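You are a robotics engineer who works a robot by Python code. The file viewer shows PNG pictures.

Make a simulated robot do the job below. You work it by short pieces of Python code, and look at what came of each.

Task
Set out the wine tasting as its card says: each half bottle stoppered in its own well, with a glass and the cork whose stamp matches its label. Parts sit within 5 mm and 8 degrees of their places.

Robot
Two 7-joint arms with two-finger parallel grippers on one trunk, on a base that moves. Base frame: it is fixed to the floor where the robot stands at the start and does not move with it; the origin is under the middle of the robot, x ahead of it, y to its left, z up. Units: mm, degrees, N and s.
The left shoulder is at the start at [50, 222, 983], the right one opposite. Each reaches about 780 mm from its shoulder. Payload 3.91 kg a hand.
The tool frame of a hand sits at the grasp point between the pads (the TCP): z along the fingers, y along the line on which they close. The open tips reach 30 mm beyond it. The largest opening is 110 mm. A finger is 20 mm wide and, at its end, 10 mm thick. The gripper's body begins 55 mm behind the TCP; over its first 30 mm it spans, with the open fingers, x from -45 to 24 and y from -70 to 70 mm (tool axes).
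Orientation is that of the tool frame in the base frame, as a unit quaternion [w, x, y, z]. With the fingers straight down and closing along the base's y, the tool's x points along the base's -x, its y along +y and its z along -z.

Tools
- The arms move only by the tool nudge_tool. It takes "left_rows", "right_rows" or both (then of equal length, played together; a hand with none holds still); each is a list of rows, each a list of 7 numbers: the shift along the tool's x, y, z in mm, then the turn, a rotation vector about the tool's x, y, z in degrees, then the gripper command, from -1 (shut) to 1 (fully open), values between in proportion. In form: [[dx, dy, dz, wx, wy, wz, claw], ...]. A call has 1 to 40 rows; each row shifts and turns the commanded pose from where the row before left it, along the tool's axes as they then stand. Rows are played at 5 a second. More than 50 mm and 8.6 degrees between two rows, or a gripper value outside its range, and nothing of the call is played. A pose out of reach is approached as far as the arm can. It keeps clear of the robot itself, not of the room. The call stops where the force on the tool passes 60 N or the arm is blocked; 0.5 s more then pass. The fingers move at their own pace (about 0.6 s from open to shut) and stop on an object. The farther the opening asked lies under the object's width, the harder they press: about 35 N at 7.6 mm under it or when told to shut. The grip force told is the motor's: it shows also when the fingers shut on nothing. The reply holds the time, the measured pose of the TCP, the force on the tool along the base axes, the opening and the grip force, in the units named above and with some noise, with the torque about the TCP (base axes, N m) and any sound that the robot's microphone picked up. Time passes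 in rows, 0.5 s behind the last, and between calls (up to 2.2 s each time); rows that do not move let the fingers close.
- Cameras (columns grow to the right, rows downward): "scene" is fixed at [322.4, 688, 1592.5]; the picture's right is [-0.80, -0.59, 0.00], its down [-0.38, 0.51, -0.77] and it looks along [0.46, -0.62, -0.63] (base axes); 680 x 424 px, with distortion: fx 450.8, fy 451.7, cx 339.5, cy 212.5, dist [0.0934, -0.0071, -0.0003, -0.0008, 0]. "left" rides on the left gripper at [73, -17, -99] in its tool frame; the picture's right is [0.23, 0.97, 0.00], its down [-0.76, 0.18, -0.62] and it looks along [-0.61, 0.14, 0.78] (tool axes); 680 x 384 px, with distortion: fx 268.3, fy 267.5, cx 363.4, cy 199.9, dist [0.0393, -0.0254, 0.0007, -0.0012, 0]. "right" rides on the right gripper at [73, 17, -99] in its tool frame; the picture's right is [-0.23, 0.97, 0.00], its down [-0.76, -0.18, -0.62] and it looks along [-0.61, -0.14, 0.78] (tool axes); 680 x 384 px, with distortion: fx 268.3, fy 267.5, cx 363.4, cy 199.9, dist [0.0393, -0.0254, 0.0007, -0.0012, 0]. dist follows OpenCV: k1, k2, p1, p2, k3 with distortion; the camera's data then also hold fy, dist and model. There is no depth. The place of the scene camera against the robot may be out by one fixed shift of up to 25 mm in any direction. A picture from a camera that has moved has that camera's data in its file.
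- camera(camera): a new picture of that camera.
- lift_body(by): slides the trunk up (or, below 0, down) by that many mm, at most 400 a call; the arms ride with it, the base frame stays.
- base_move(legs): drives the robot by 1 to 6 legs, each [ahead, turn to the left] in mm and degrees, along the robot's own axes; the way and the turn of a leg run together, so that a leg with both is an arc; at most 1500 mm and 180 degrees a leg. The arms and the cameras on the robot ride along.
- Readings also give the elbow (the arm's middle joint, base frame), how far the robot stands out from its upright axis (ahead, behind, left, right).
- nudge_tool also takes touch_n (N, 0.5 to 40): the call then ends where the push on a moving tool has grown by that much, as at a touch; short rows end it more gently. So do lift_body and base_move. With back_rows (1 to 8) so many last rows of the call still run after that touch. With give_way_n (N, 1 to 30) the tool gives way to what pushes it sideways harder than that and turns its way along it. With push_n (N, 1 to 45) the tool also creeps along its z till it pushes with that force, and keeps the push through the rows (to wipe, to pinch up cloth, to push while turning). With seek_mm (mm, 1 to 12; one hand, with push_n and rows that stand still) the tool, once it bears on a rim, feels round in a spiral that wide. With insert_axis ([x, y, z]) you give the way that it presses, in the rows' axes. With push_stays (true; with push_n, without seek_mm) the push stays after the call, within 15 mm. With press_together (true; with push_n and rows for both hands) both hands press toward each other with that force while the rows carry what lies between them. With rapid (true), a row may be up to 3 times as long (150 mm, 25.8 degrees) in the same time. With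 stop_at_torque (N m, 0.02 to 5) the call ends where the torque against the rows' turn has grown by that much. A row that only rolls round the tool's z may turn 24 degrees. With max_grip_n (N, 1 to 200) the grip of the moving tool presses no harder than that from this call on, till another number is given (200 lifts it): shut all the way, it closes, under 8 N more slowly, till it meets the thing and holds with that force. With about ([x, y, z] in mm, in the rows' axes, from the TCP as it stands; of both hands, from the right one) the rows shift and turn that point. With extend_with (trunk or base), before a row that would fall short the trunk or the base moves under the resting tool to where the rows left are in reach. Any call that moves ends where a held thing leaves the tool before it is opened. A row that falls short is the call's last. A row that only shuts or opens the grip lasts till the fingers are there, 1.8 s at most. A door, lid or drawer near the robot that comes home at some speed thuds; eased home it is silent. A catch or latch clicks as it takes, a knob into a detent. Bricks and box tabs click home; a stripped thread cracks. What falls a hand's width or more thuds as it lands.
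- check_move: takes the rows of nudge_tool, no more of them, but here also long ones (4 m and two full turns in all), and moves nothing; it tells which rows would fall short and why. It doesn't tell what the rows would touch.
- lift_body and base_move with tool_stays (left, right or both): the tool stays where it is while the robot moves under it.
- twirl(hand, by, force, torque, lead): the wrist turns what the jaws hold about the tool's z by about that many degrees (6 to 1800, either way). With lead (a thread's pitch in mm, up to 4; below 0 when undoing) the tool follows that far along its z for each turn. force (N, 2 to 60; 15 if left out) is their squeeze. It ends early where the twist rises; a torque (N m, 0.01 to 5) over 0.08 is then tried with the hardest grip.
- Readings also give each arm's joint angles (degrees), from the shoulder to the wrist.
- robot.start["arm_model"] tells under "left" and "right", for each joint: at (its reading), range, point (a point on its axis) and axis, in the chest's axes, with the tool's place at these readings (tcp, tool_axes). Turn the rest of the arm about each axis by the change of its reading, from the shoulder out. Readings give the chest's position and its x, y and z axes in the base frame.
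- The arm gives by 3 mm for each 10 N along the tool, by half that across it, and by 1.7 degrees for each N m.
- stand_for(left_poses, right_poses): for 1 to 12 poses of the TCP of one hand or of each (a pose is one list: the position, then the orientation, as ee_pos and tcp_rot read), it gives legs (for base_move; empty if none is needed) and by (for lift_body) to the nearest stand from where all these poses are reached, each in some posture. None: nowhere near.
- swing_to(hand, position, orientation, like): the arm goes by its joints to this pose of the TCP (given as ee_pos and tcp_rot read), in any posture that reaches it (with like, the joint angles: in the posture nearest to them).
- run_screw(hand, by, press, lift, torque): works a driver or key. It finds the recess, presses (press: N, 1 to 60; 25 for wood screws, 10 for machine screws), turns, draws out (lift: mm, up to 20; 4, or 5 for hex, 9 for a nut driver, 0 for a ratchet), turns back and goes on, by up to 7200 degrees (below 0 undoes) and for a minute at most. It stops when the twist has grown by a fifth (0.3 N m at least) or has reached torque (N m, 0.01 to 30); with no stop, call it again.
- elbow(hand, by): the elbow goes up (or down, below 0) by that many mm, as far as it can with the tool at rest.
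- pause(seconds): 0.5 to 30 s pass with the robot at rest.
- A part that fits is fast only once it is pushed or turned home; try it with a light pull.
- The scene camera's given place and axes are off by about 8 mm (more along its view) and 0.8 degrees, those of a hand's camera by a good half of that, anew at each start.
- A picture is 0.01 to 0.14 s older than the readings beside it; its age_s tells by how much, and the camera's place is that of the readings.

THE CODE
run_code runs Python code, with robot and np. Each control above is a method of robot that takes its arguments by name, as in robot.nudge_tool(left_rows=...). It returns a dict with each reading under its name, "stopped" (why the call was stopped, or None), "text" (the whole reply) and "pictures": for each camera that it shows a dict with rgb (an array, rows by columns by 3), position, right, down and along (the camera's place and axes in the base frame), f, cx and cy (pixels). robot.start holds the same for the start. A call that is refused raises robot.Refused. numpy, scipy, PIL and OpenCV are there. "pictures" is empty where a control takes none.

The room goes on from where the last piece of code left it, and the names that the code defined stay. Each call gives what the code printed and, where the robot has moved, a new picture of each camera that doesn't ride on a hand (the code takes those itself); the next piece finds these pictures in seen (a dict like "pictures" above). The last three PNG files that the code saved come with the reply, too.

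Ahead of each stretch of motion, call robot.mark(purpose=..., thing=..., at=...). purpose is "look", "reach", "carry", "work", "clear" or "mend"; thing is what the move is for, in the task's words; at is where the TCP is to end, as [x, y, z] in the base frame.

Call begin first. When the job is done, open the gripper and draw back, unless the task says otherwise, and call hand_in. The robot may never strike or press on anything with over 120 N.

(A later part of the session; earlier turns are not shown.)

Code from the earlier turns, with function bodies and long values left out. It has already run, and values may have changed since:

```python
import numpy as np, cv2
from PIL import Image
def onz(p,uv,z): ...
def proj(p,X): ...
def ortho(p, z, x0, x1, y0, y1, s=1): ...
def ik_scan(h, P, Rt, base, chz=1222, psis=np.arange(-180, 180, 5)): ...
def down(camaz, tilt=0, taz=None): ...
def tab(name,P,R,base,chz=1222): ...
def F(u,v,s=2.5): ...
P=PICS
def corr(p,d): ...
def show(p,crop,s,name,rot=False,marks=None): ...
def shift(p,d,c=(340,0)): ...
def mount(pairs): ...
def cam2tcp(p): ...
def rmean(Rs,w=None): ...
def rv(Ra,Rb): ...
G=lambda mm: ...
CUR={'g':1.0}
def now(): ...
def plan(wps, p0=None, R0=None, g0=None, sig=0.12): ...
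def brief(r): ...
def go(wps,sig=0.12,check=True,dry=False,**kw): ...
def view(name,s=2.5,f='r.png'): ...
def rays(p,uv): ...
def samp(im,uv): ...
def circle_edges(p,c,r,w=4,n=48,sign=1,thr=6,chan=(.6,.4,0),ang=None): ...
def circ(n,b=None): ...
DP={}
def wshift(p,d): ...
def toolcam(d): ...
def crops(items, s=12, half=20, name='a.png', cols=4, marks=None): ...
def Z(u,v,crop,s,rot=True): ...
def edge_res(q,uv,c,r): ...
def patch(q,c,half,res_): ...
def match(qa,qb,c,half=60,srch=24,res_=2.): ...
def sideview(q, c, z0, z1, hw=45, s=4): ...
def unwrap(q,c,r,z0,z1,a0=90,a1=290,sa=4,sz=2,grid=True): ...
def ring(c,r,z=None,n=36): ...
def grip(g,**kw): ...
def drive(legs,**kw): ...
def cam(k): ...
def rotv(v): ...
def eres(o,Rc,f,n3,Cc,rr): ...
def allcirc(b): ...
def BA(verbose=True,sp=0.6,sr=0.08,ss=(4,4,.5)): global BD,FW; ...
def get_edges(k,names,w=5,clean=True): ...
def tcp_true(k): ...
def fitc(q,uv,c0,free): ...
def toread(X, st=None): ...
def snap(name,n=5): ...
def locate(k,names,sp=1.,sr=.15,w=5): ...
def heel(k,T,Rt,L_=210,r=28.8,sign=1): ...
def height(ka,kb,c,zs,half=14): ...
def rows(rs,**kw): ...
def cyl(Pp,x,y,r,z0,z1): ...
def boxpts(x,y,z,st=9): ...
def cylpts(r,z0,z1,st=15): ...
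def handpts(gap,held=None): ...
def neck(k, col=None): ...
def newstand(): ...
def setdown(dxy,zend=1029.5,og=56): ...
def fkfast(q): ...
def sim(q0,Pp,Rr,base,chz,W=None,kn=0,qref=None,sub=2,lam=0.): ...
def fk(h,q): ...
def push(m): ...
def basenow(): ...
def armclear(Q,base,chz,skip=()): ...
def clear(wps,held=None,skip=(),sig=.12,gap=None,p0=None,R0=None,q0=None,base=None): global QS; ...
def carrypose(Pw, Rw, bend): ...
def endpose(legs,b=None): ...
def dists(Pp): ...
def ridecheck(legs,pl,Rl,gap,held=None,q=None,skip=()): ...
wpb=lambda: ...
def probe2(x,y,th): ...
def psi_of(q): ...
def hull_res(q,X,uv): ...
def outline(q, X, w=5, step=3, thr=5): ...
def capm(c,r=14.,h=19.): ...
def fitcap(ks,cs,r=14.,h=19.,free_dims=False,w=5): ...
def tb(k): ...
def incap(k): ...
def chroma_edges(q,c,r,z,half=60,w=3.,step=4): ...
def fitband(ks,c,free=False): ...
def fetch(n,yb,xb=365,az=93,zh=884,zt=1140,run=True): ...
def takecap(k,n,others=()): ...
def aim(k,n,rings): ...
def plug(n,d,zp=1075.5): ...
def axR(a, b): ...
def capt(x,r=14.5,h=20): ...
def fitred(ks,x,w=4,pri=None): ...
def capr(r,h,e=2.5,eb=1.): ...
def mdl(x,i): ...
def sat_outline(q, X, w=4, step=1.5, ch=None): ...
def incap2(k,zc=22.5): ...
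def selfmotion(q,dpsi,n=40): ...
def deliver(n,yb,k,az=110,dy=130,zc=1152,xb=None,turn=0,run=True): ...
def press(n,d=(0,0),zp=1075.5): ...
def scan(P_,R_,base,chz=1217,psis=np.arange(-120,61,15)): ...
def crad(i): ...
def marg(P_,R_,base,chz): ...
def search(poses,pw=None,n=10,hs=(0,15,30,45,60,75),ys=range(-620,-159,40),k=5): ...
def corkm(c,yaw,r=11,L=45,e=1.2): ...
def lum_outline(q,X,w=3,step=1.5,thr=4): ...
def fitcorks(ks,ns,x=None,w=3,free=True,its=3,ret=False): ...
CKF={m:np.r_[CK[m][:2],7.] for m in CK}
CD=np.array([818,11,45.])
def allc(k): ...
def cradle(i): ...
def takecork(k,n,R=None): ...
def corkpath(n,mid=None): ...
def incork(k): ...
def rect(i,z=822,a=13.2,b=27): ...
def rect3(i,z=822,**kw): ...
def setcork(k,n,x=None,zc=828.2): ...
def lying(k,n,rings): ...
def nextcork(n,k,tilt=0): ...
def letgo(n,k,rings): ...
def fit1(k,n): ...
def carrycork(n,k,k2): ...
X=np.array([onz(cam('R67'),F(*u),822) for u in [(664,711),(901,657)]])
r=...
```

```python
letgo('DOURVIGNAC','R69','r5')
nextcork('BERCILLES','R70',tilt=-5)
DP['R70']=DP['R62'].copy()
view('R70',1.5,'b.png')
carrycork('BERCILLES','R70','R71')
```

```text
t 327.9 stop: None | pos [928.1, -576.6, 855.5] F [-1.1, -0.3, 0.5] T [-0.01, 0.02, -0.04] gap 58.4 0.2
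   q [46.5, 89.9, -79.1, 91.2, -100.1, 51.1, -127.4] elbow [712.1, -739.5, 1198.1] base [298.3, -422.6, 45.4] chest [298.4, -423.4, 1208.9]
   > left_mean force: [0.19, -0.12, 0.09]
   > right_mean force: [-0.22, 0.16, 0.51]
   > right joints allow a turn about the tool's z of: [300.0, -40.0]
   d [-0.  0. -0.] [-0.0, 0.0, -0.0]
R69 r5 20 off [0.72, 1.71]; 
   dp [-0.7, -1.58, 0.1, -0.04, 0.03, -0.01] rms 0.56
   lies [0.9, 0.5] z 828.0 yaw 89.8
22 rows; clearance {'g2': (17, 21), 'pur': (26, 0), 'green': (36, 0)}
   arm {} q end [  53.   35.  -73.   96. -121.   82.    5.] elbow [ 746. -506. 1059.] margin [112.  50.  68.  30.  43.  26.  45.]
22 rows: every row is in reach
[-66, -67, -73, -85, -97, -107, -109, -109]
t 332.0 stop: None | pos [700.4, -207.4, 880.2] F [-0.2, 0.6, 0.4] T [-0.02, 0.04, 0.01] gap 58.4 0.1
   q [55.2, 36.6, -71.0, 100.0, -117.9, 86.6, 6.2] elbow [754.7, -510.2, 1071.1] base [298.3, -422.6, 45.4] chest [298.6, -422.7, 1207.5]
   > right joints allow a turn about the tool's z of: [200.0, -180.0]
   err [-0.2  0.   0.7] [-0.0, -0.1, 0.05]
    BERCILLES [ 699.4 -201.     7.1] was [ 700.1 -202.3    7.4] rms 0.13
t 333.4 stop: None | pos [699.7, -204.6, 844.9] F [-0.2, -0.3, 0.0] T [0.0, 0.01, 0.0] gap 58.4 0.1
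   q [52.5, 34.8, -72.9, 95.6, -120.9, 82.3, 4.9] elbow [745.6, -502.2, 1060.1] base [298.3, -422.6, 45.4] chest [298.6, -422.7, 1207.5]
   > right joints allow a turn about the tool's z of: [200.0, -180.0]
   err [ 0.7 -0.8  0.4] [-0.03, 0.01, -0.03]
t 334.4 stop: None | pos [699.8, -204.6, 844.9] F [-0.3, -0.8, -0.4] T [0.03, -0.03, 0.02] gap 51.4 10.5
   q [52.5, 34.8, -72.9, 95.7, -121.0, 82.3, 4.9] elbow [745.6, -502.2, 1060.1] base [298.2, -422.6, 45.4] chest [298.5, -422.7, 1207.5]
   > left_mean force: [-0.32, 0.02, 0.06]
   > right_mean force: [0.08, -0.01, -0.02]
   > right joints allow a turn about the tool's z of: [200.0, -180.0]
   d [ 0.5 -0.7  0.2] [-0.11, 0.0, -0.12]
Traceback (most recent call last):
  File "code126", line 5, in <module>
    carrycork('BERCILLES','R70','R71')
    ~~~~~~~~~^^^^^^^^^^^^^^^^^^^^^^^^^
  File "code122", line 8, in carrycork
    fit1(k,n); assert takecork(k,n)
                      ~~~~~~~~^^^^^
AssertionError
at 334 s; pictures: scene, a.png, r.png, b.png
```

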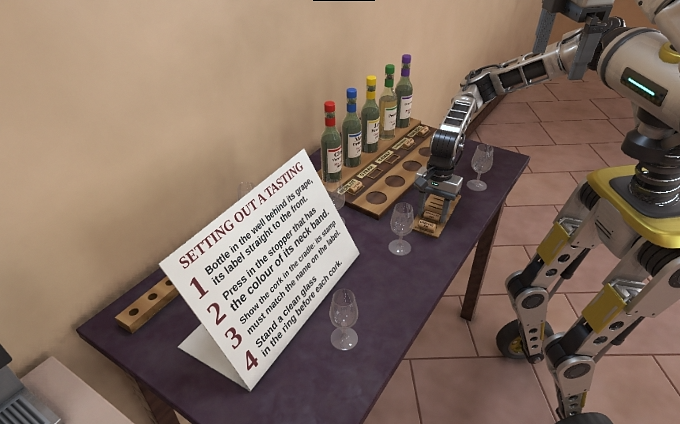

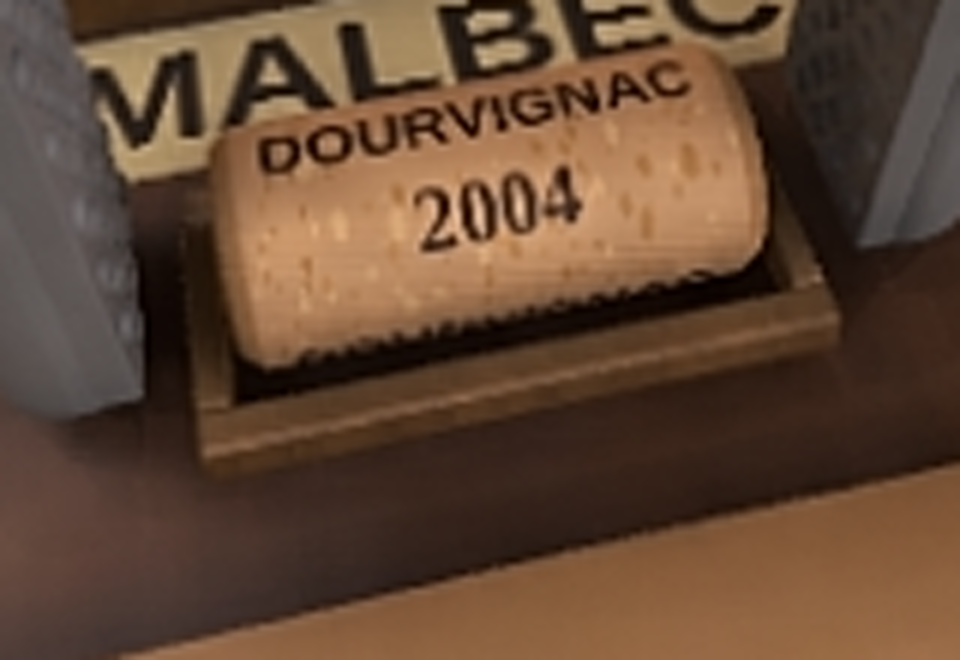

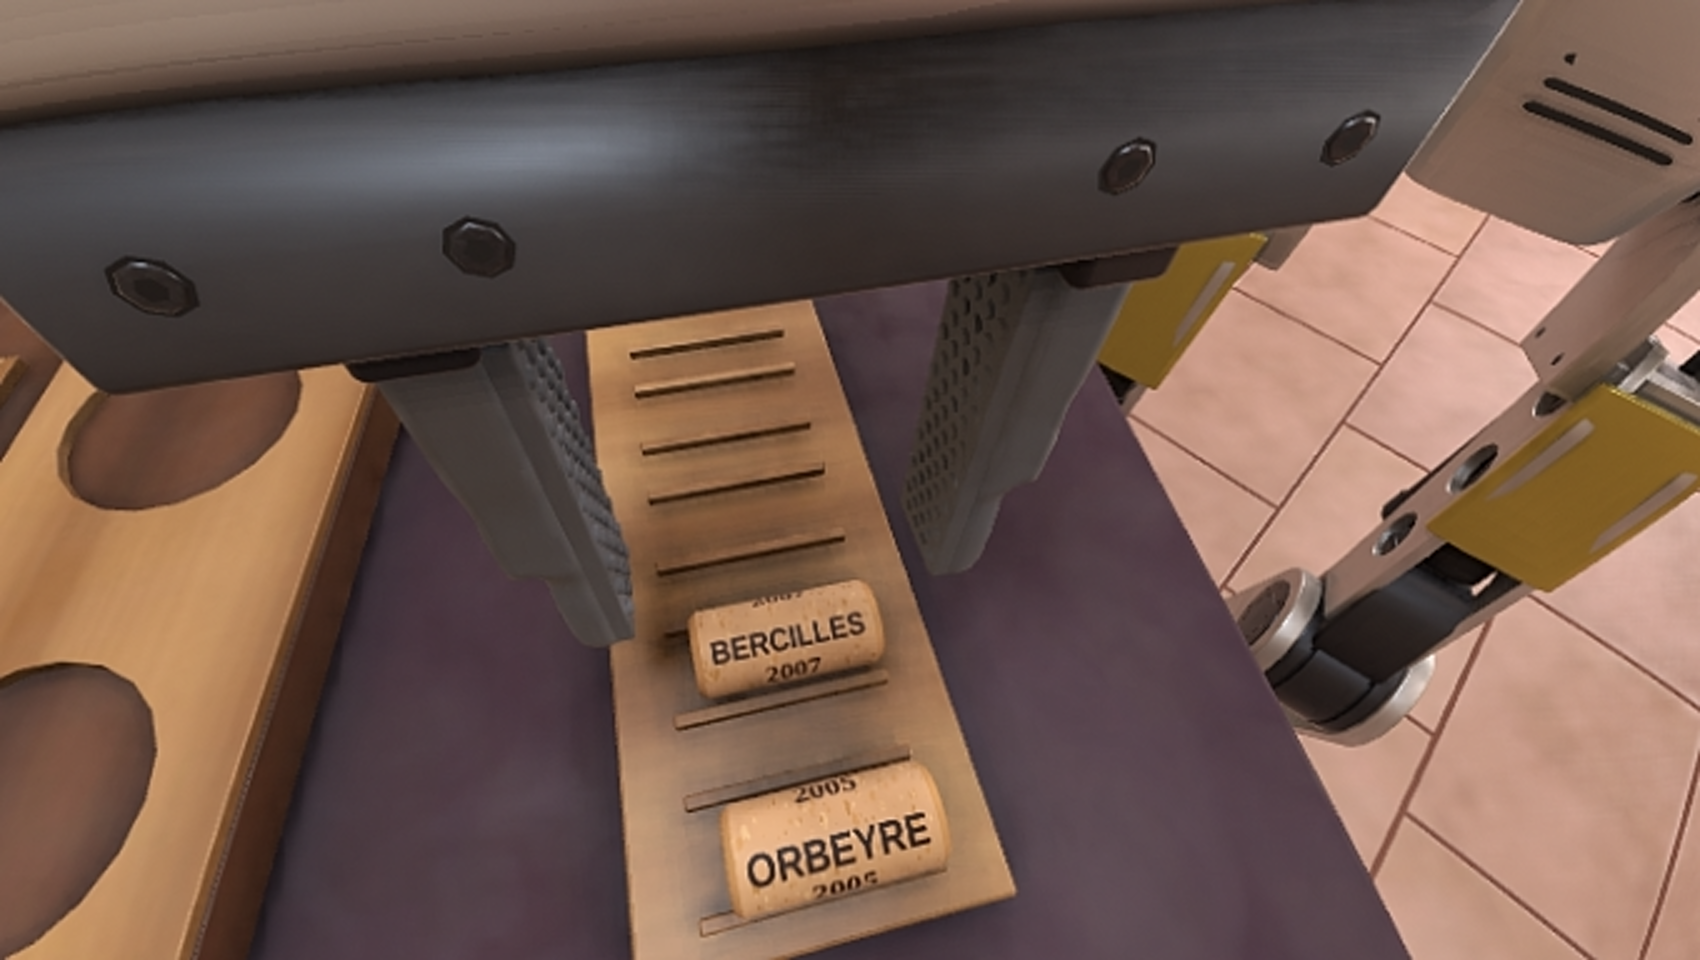

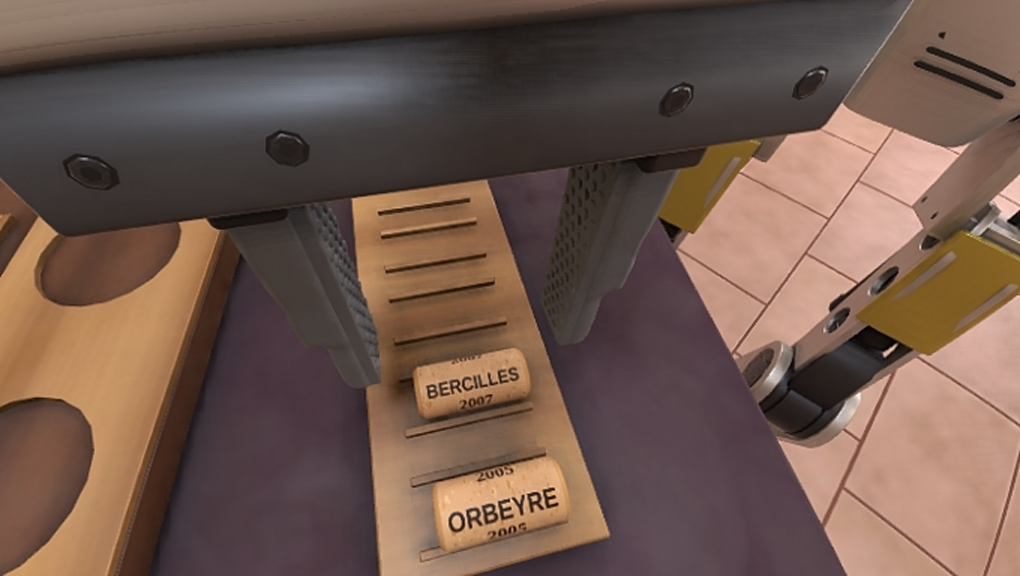

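```python
snap('R71'); show(P['R71'],(290,85,450,195),8,'a.png',True)
# rail ends, triangulated from two earlier pictures
DP['R71']=DP['R70'].copy(); view('R71')
print(tcp_true('R71')[0])
```

```text
[ 700.2 -203.9  845. ]
at 334 s; pictures: a.png, r.png
```

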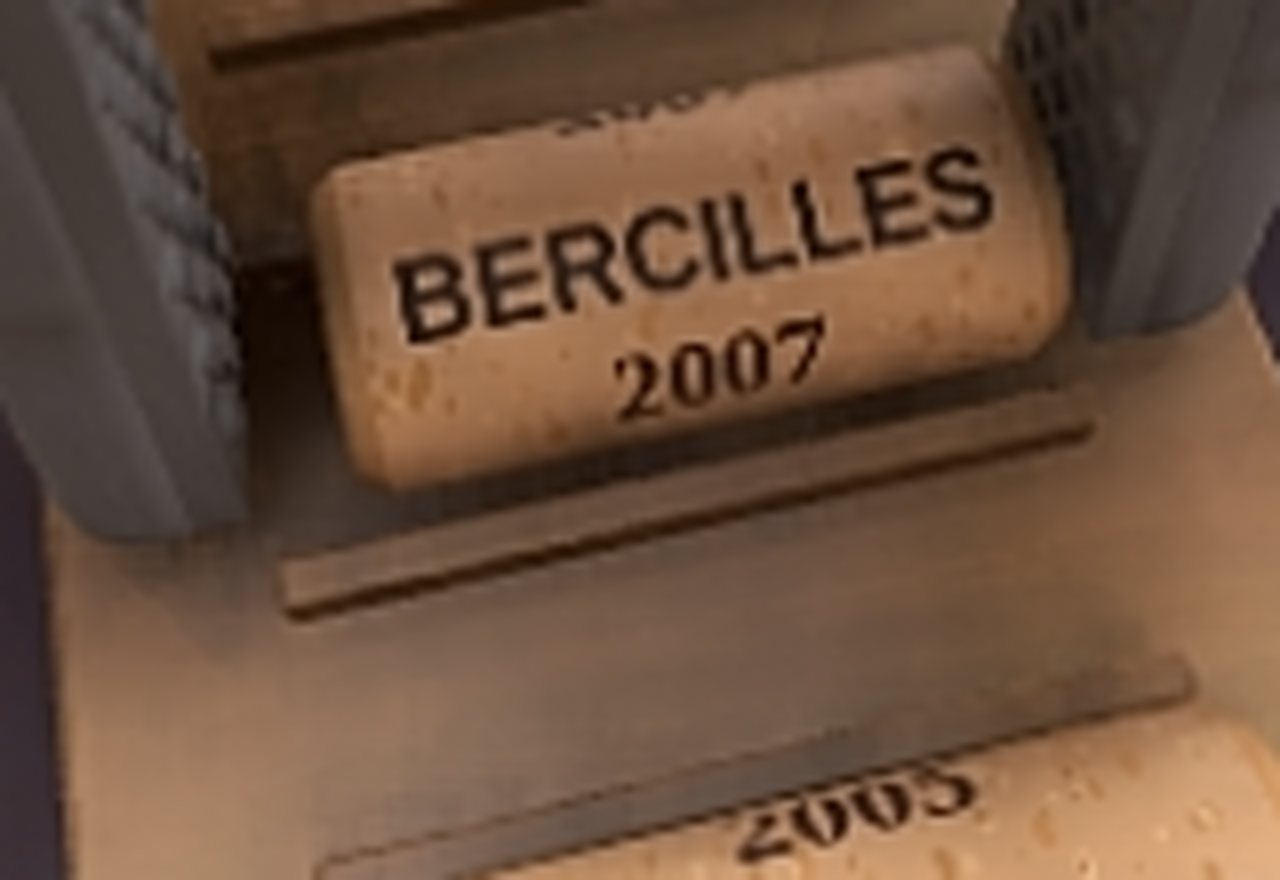

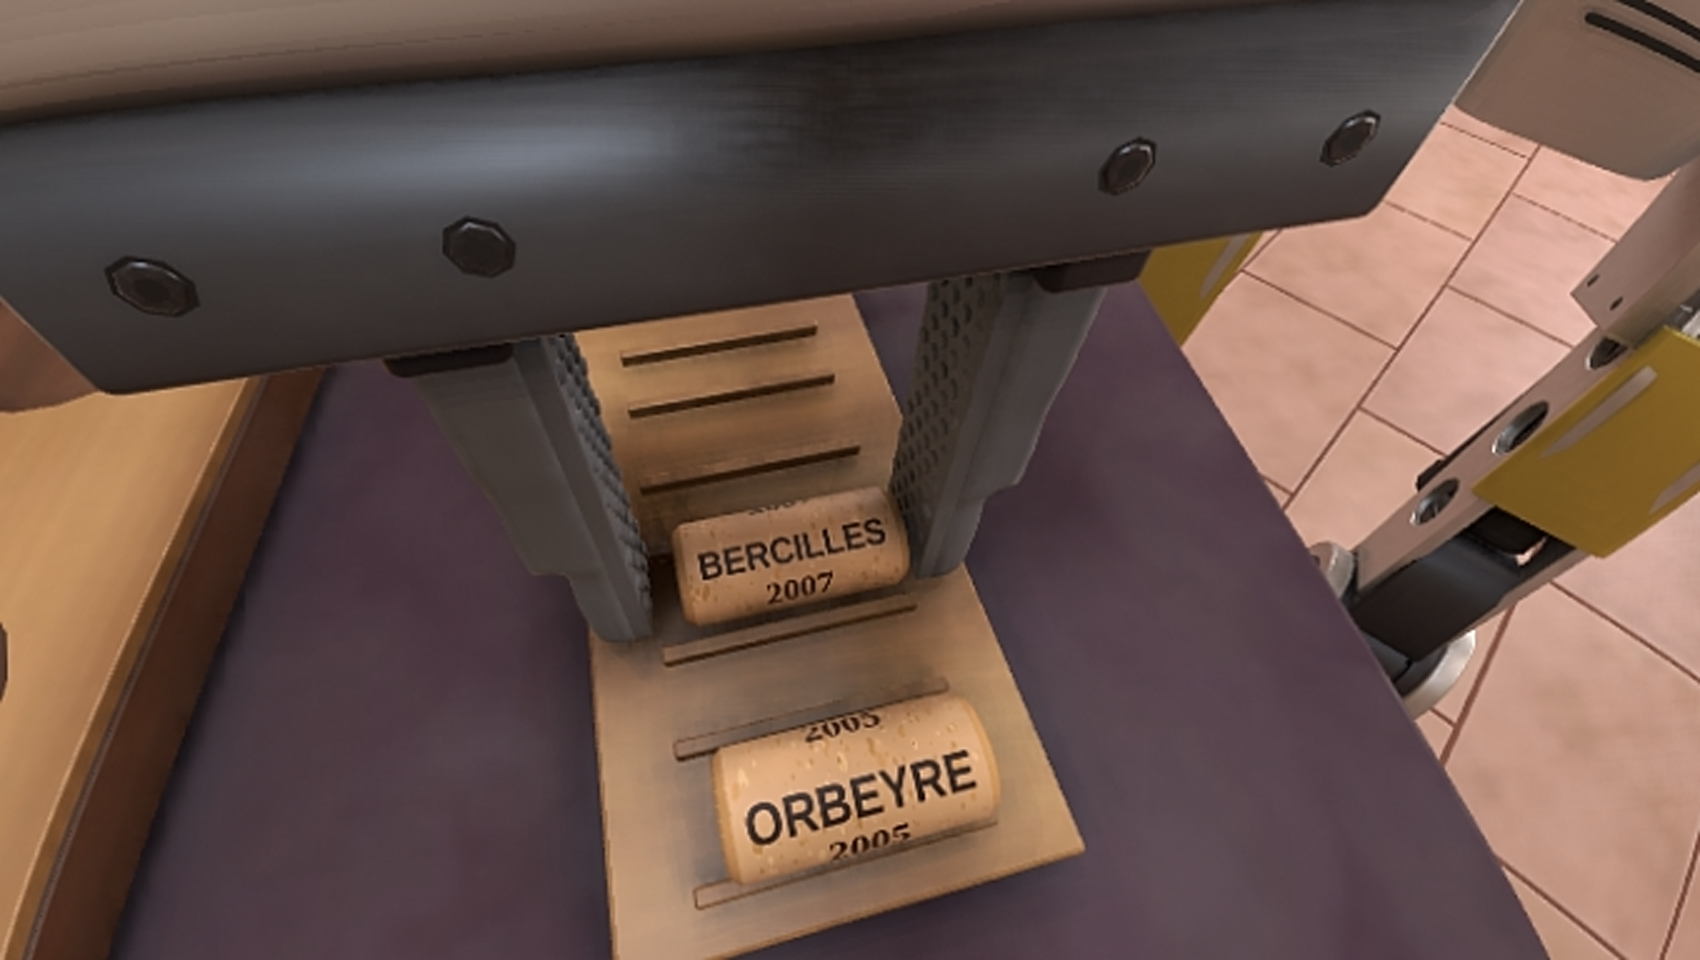

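```python
for k in ['R62','R66','R70']: print(k,cam(k)['position'])
import itertools
def strip(k,z,x0=665,x1=745,y0=-300,y1=-145,s=8): return ortho(cam(k),z,x0,x1,y0,y1,s)
im=np.vstack([strip(k,812) for k in ['R66','R70']]); Image.fromarray(im).save('a.png')
Image.fromarray(strip('R71',812)).save('b.png')
CKO=dict(CKF); 
q=cam('R71')
for n in ['BERCILLES','ORBEYRE']:
    if n=='ORBEYRE': fit1('R70',n)
    CKF[n]=CKF[n]+[-2,0,0]; fit1('R71',n)
```

```text
R62 [ 722.1 -210.4  970.5]
R66 [ 716.3 -172.7  970.9]
R70 [ 706.8 -146.8  976.4]
    BERCILLES [ 697.9 -202.1    7.9] was [ 697.4 -201.     7.1] rms 0.17
    ORBEYRE [ 693.6 -159.     6.4] was [ 694.2 -160.4    6.8] rms 0.24
    ORBEYRE [ 691.2 -159.     5.8] was [ 691.6 -159.     6.4] rms 0.41
at 334 s; pictures: a.png, b.png
```

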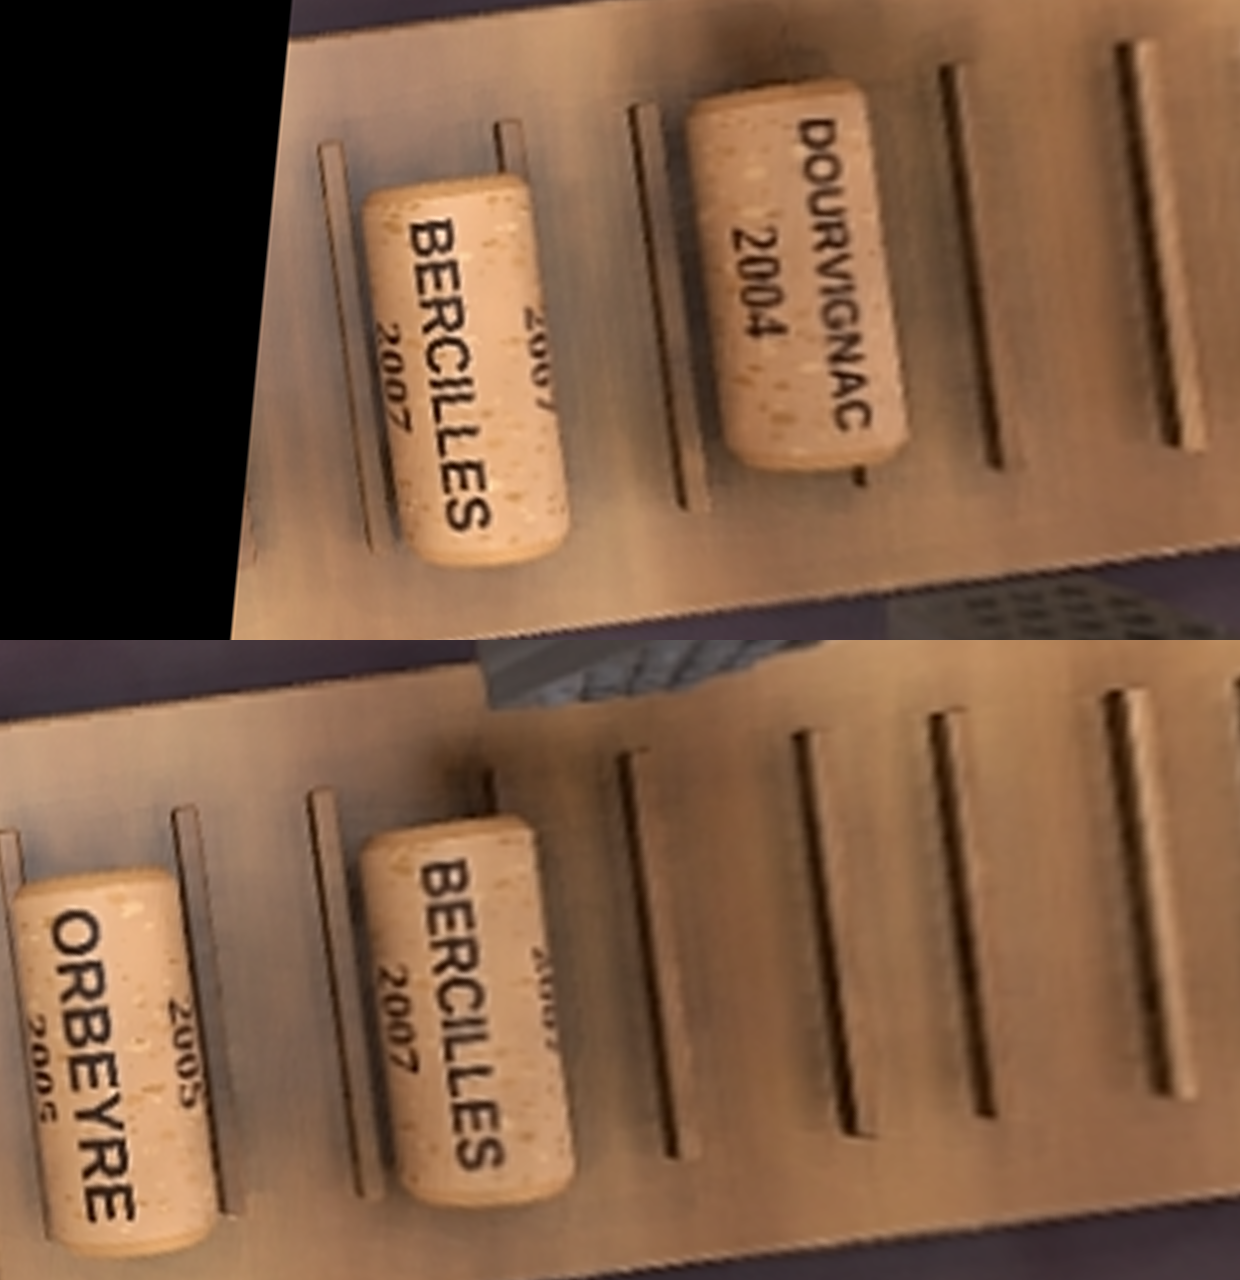

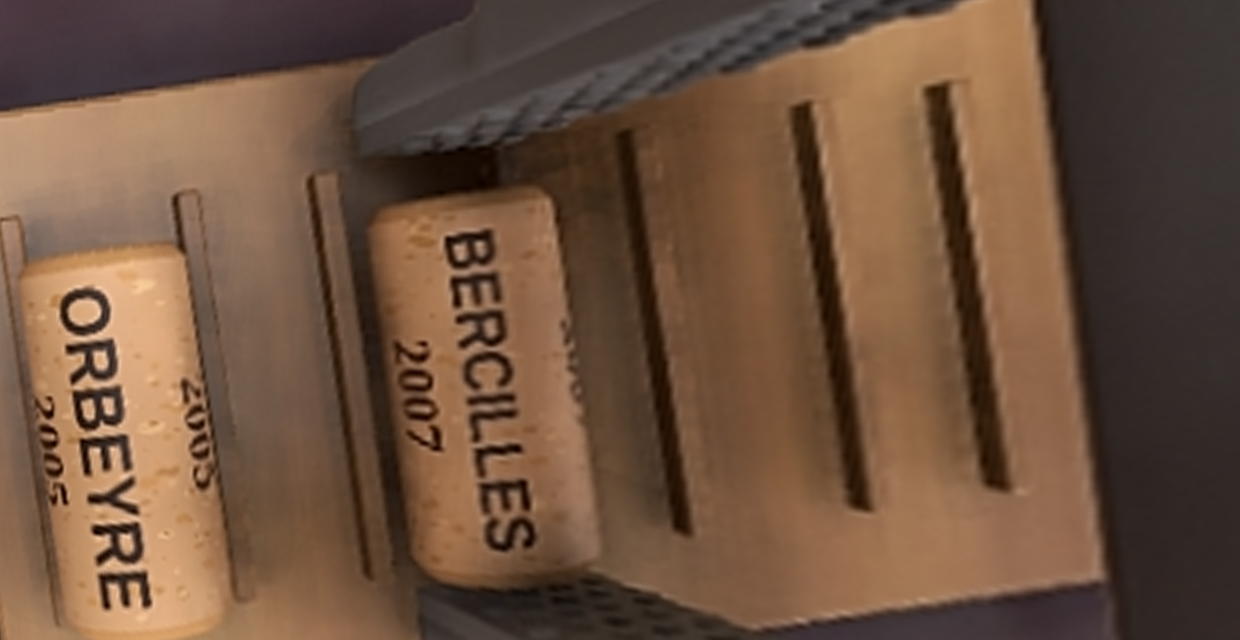

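```python
R=CUR['R']; c=np.r_[CKF['BERCILLES'][:2],CD[0]]; T=c-29.7*R[:,2]+CUR['p']-tcp_true('R71')[0]+[0,.7,0]; print(T-CUR['p'])
robot.mark(purpose='mend',thing='Bercilles cork',at=[float(v) for v in T])
dl=R.T@(T-CUR['p'])
r=rows([[0,0,0,0,0,0,G(57)],[0,0,0,0,0,0,G(57)],[*dl,0,0,0,G(57)]]); r=grip(-1,max_grip_n=12)
snap('R72'); show(P['R72'],(290,85,450,195),6,'a.png',True)
if 41<r['right_finger_gap']<46:
    DEP=29.5; n='BERCILLES'
    wp,h=corkpath(n); full=wp+[(h-[0,0,24],None,None,60)]; a=clear(full,'c',gap=44,sig=.14,skip=('top',)); go(full,sig=.14,dry=True)
    assert a>8
    robot.mark(purpose='carry',thing=n.capitalize()+' cork',at=[float(v) for v in h-[0,0,24]])
    r=go(wp,sig=.14); snap('R73'); view('R73')
```

```text
[-2.   0.   2.4]
t 335.6 stop: None | pos [697.5, -204.3, 846.8] F [0.1, -0.1, -0.2] T [0.03, -0.02, 0.01] gap 56.7 0.0
   q [52.6, 34.8, -72.9, 96.3, -121.0, 82.7, 5.4] elbow [745.6, -502.2, 1060.1] base [298.3, -422.6, 45.4] chest [298.5, -422.7, 1207.5]
   > right joints allow a turn about the tool's z of: [200.0, -180.0]
t 337.0 stop: None | pos [697.6, -204.2, 846.9] F [0.6, 0.2, 0.7] T [0.0, 0.03, 0.0] gap 43.5 10.3
   q [52.7, 34.8, -72.8, 96.3, -121.0, 82.7, 5.4] elbow [746.4, -503.8, 1058.3] base [298.3, -422.6, 45.4] chest [298.6, -422.7, 1207.5]
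   > left_mean force: [0.23, 0.11, 0.14]
   > right_mean force: [-0.08, -0.07, -0.05]
   > right joints allow a turn about the tool's z of: [200.0, -180.0]
   d [0.1 0.1 0.1] [-0.0, 0.0, 0.0]
22 rows; clearance {'yel': (28, 19), 'g2': (16, 0), 'blue': (38, 21), 'green': (39, 21)}
   arm {} q end [  59.   62.  -77.   83. -113.   70. -110.] elbow [ 768. -624. 1130.] margin [108.  58.  70.  43.  43.  26.  62.]
22 rows: every row is in reach
t 341.6 stop: None | pos [926.7, -379.4, 880.8] F [0.5, -0.5, 0.1] T [-0.03, 0.03, -0.01] gap 43.5 9.6
   q [60.3, 63.1, -75.5, 85.4, -112.0, 73.5, -110.0] elbow [768.8, -626.2, 1137.2] base [298.3, -422.6, 45.4] chest [298.6, -422.7, 1207.5]
   > right joints allow a turn about the tool's z of: [290.0, -60.0]
   err [-0.3  0.2 -1.5] [0.3, 0.12, -0.1]
at 342 s; pictures: scene, a.png, r.png
```

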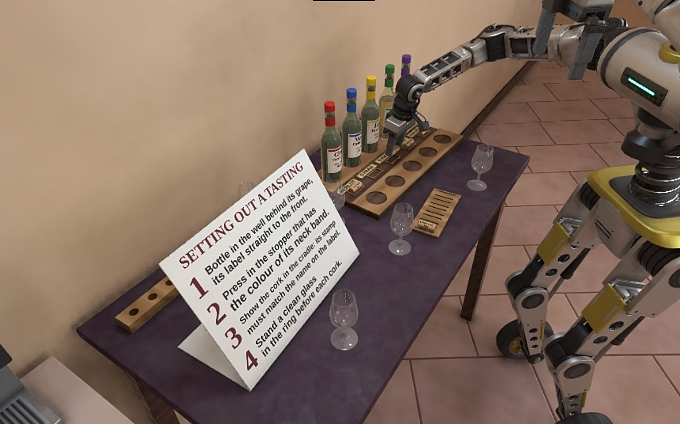

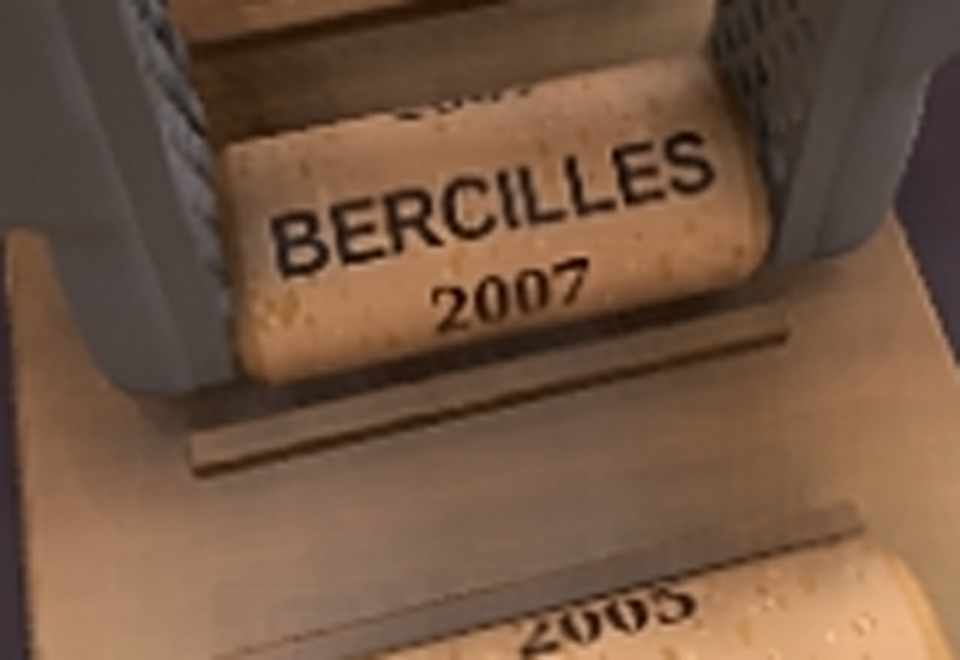

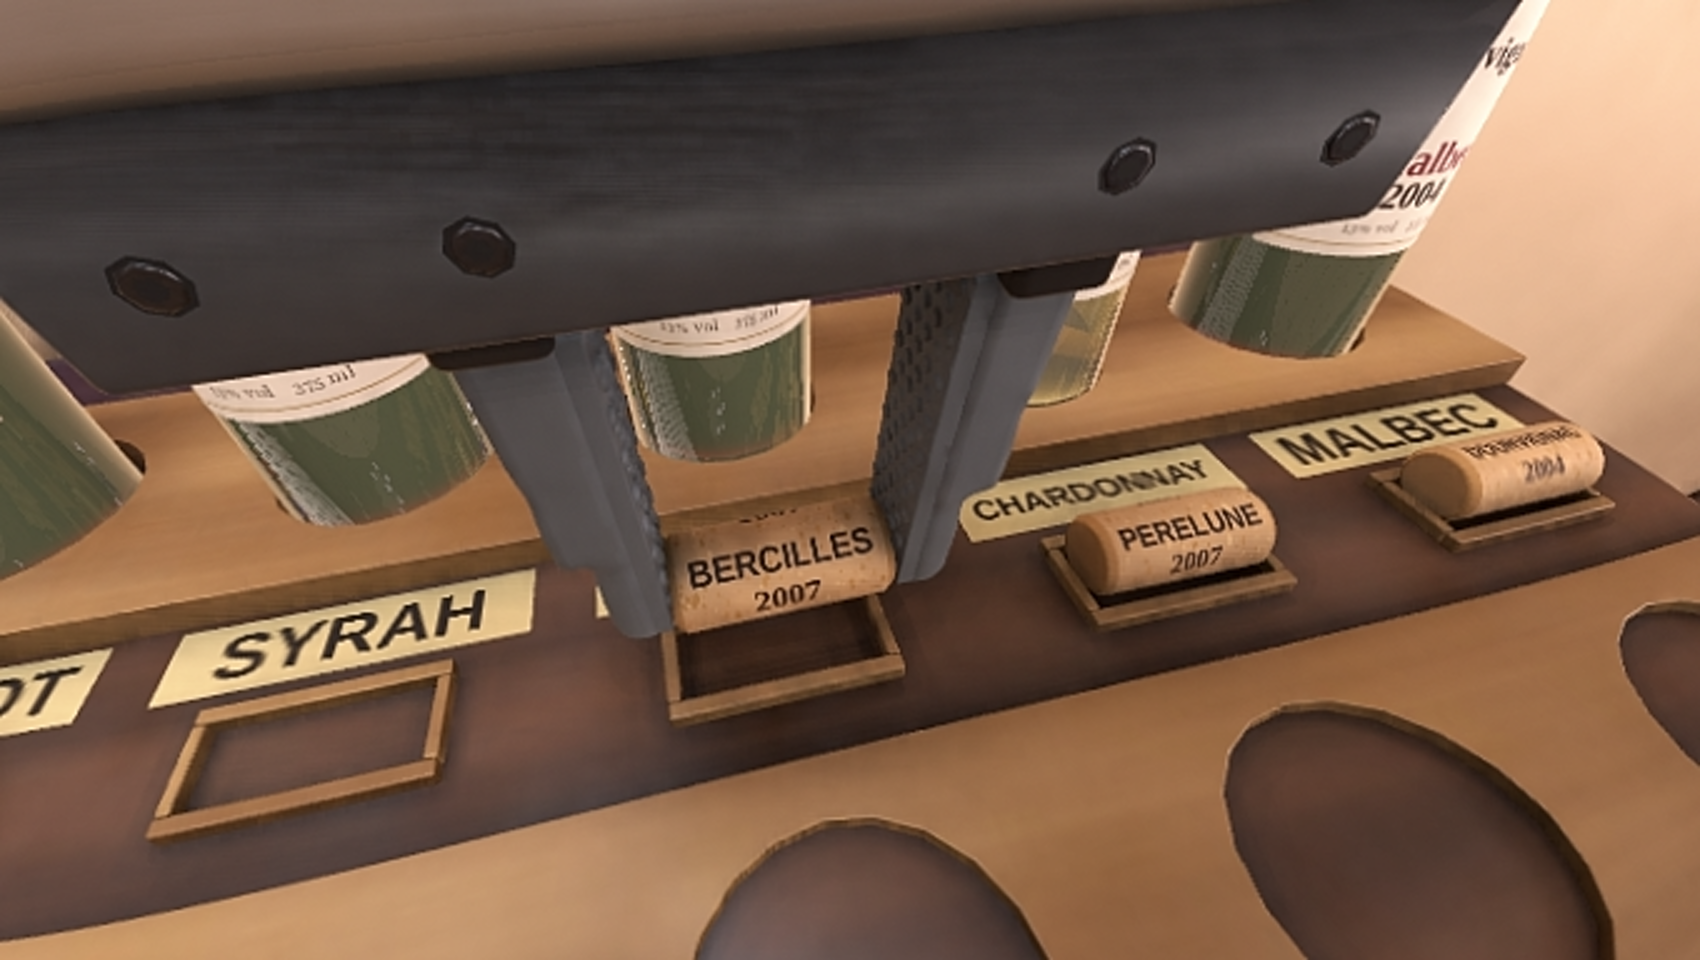

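```python
locate('R73','r3 r4',w=5); DEP=29.
r=setcork('R73','BERCILLES',zc=827.4); print(r['right_ft_force']); snap('R74')
show(P['R74'],(300,90,440,190),7,'a.png',True)
# plan for the last cork
DEP=30.5; c=np.r_[CKF['ORBEYRE'][:2],CD[0]]
for t in (-10,-14,-18):
    R=down(96.3,t); T=c-DEP*R[:,2]; X=handpts(58)@R.T+T; print(t,{k:round(v.min()) for k,v in dists(X).items() if v.min()<45})
```

```text
R73 r3 18 off [1.06, 0.62]; R73 r4 30 off [1.16, 0.36]; 
   dp [-0.8, -0.72, -0.33, 0.01, 0.05, -0.03] rms 0.36
   cork in tb [-0.06, 0.12, -29.18, 90.5]
   cork [ 930.9 -380.3  851.7] shift [  1.5   1.1 -24.3] yaw 89.7
t 343.5 stop: None | pos [929.9, -377.8, 857.5] F [-0.4, -0.4, 1.6] T [0.05, 0.02, 0.04] gap 43.5 9.8
   q [58.2, 61.3, -76.2, 82.4, -112.9, 70.4, -110.4] elbow [769.2, -623.6, 1126.4] base [298.2, -422.6, 45.4] chest [298.3, -422.8, 1207.5]
   > right joints allow a turn about the tool's z of: [290.0, -60.0]
   err [-0.   0.1  1.1] [0.02, -0.01, -0.03]
[-0.4, -0.4, 1.6]
-10 {'g2': 5, 'top': 19}
-14 {'g2': 10, 'top': 18}
-18 {'g2': 17, 'top': 17}
at 344 s; pictures: scene, a.png
```

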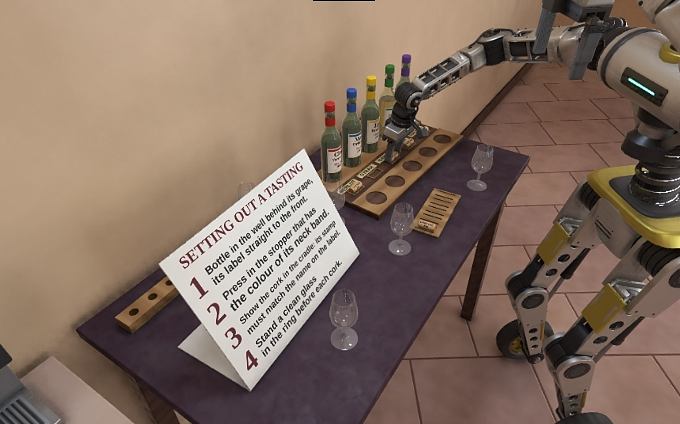

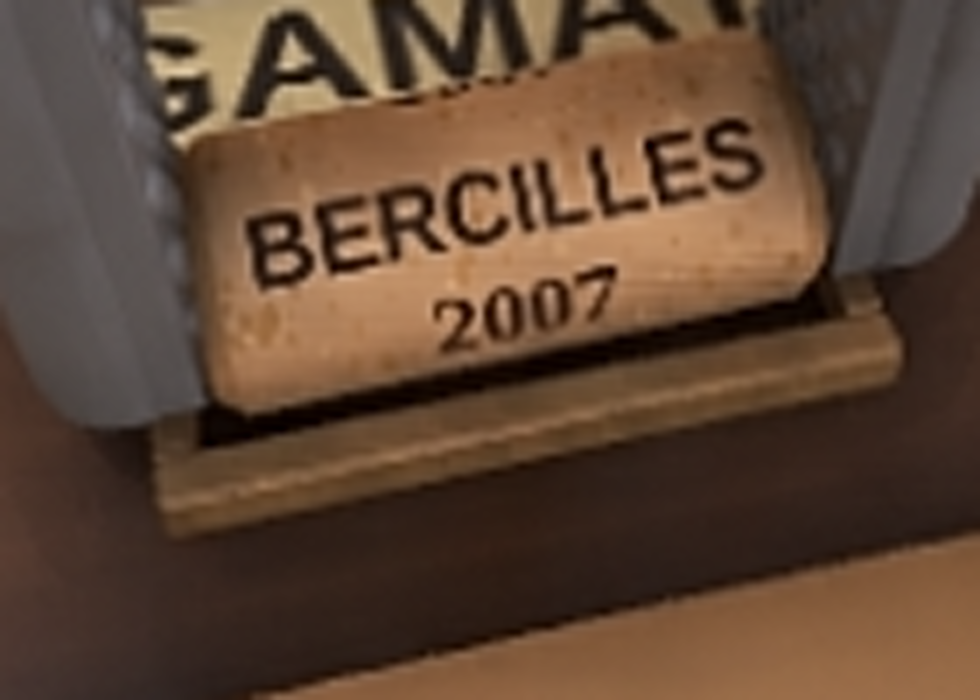

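```python
letgo('BERCILLES','R75','r3 r4')
DEP=31.; CKF['ORBEYRE']=np.array([691.,-159.3,6.5])
nextcork('ORBEYRE','R76',tilt=-16)
DP['R76']=DP['R62'].copy(); fit1('R76','ORBEYRE')
R=down(90+CKF['ORBEYRE'][2],-16); c=np.r_[CKF['ORBEYRE'][:2],CD[0]]; T=c-DEP*R[:,2]+1.5*R[:,0]+CUR['p']-tcp_true('R76')[0]; print('corner z',(T+30*R[:,2]-10*R[:,0])[2])
go([(T-16*R[:,2],R,None,60),(T,None,None,45)]); r=grip(-1,max_grip_n=12)
snap('R77'); show(P['R77'],(290,85,450,195),6,'b.png',True)
```

```text
t 344.1 stop: None | pos [929.5, -378.3, 856.8] F [-0.3, 0.6, -0.9] T [-0.01, -0.01, -0.01] gap 58.2 0.0
   q [58.1, 61.3, -76.3, 82.4, -113.0, 70.2, -110.3] elbow [769.2, -623.6, 1126.4] base [298.3, -422.6, 45.4] chest [298.5, -422.7, 1207.4]
   > left_mean force: [0.07, 0.14, -0.12]
   > right_mean force: [0.06, -0.14, 1.23]
   > right joints allow a turn about the tool's z of: [290.0, -60.0]
   d [-0.  -0.4  0.1] [0.06, -0.03, 0.03]
R75 r3 20 off [1.24, 0.87]; R75 r4 26 off [1.1, -0.23]; 
   dp [-0.49, -1.31, -1.39, 0.04, 0.05, 0.1] rms 0.40
   lies [-0.6, -0.4] z 827.5 yaw 90.0
23 rows; clearance {'yel': (27, 0), 'g2': (14, 22), 'blue': (36, 0), 'green': (38, 0)}
   arm {} q end [  51.   34.  -71.   95. -124.   72.    6.] elbow [ 741. -505. 1049.] margin [108.  57.  71.  41.  40.  33.  62.]
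23 rows: every row is in reach
[-88, -90, -93, -97, -102, -107, -110, -111]
t 348.4 stop: None | pos [694.2, -176.9, 881.5] F [0.1, -0.2, 0.1] T [0.0, 0.01, -0.01] gap 58.2 0.0
   q [52.8, 37.0, -69.7, 100.9, -121.1, 75.4, 7.5] elbow [750.0, -511.6, 1066.0] base [298.3, -422.6, 45.4] chest [298.9, -422.7, 1210.2]
   > right joints allow a turn about the tool's z of: [200.0, -190.0]
   err [ 1.4 -0.   0.3] [0.14, 0.28, 0.31]
    ORBEYRE [ 691.4 -159.7    8.1] was [ 691.  -159.3    6.5] rms 0.28
corner z 816.0569953419325
t 350.0 stop: None | pos [691.1, -165.7, 847.8] F [0.1, 0.1, 0.4] T [0.0, 0.0, -0.02] gap 58.2 0.2
   q [51.0, 33.7, -71.7, 94.8, -123.1, 71.7, 4.0] elbow [740.7, -504.7, 1052.2] base [298.3, -422.6, 45.4] chest [298.9, -422.7, 1210.2]
   > right joints allow a turn about the tool's z of: [200.0, -190.0]
   err [-0.3  0.9  0.1] [-0.1, -0.06, 0.04]
t 351.4 stop: None | pos [690.9, -165.7, 847.7] F [-0.1, -0.2, -0.4] T [-0.03, -0.02, 0.0] gap 43.6 9.4
   q [51.0, 33.7, -71.7, 94.8, -123.1, 71.7, 4.0] elbow [740.7, -504.7, 1052.2] base [298.3, -422.6, 45.4] chest [298.9, -422.7, 1210.2]
   > left_mean force: [0.14, -0.09, 0.15]
   > right_mean force: [-0.1, 0.2, 0.2]
   > right joints allow a turn about the tool's z of: [200.0, -190.0]
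   d [-0.4  0.4 -0.1] [-0.05, -0.03, 0.02]
at 351 s; pictures: scene, a.png, r.png, b.png
```

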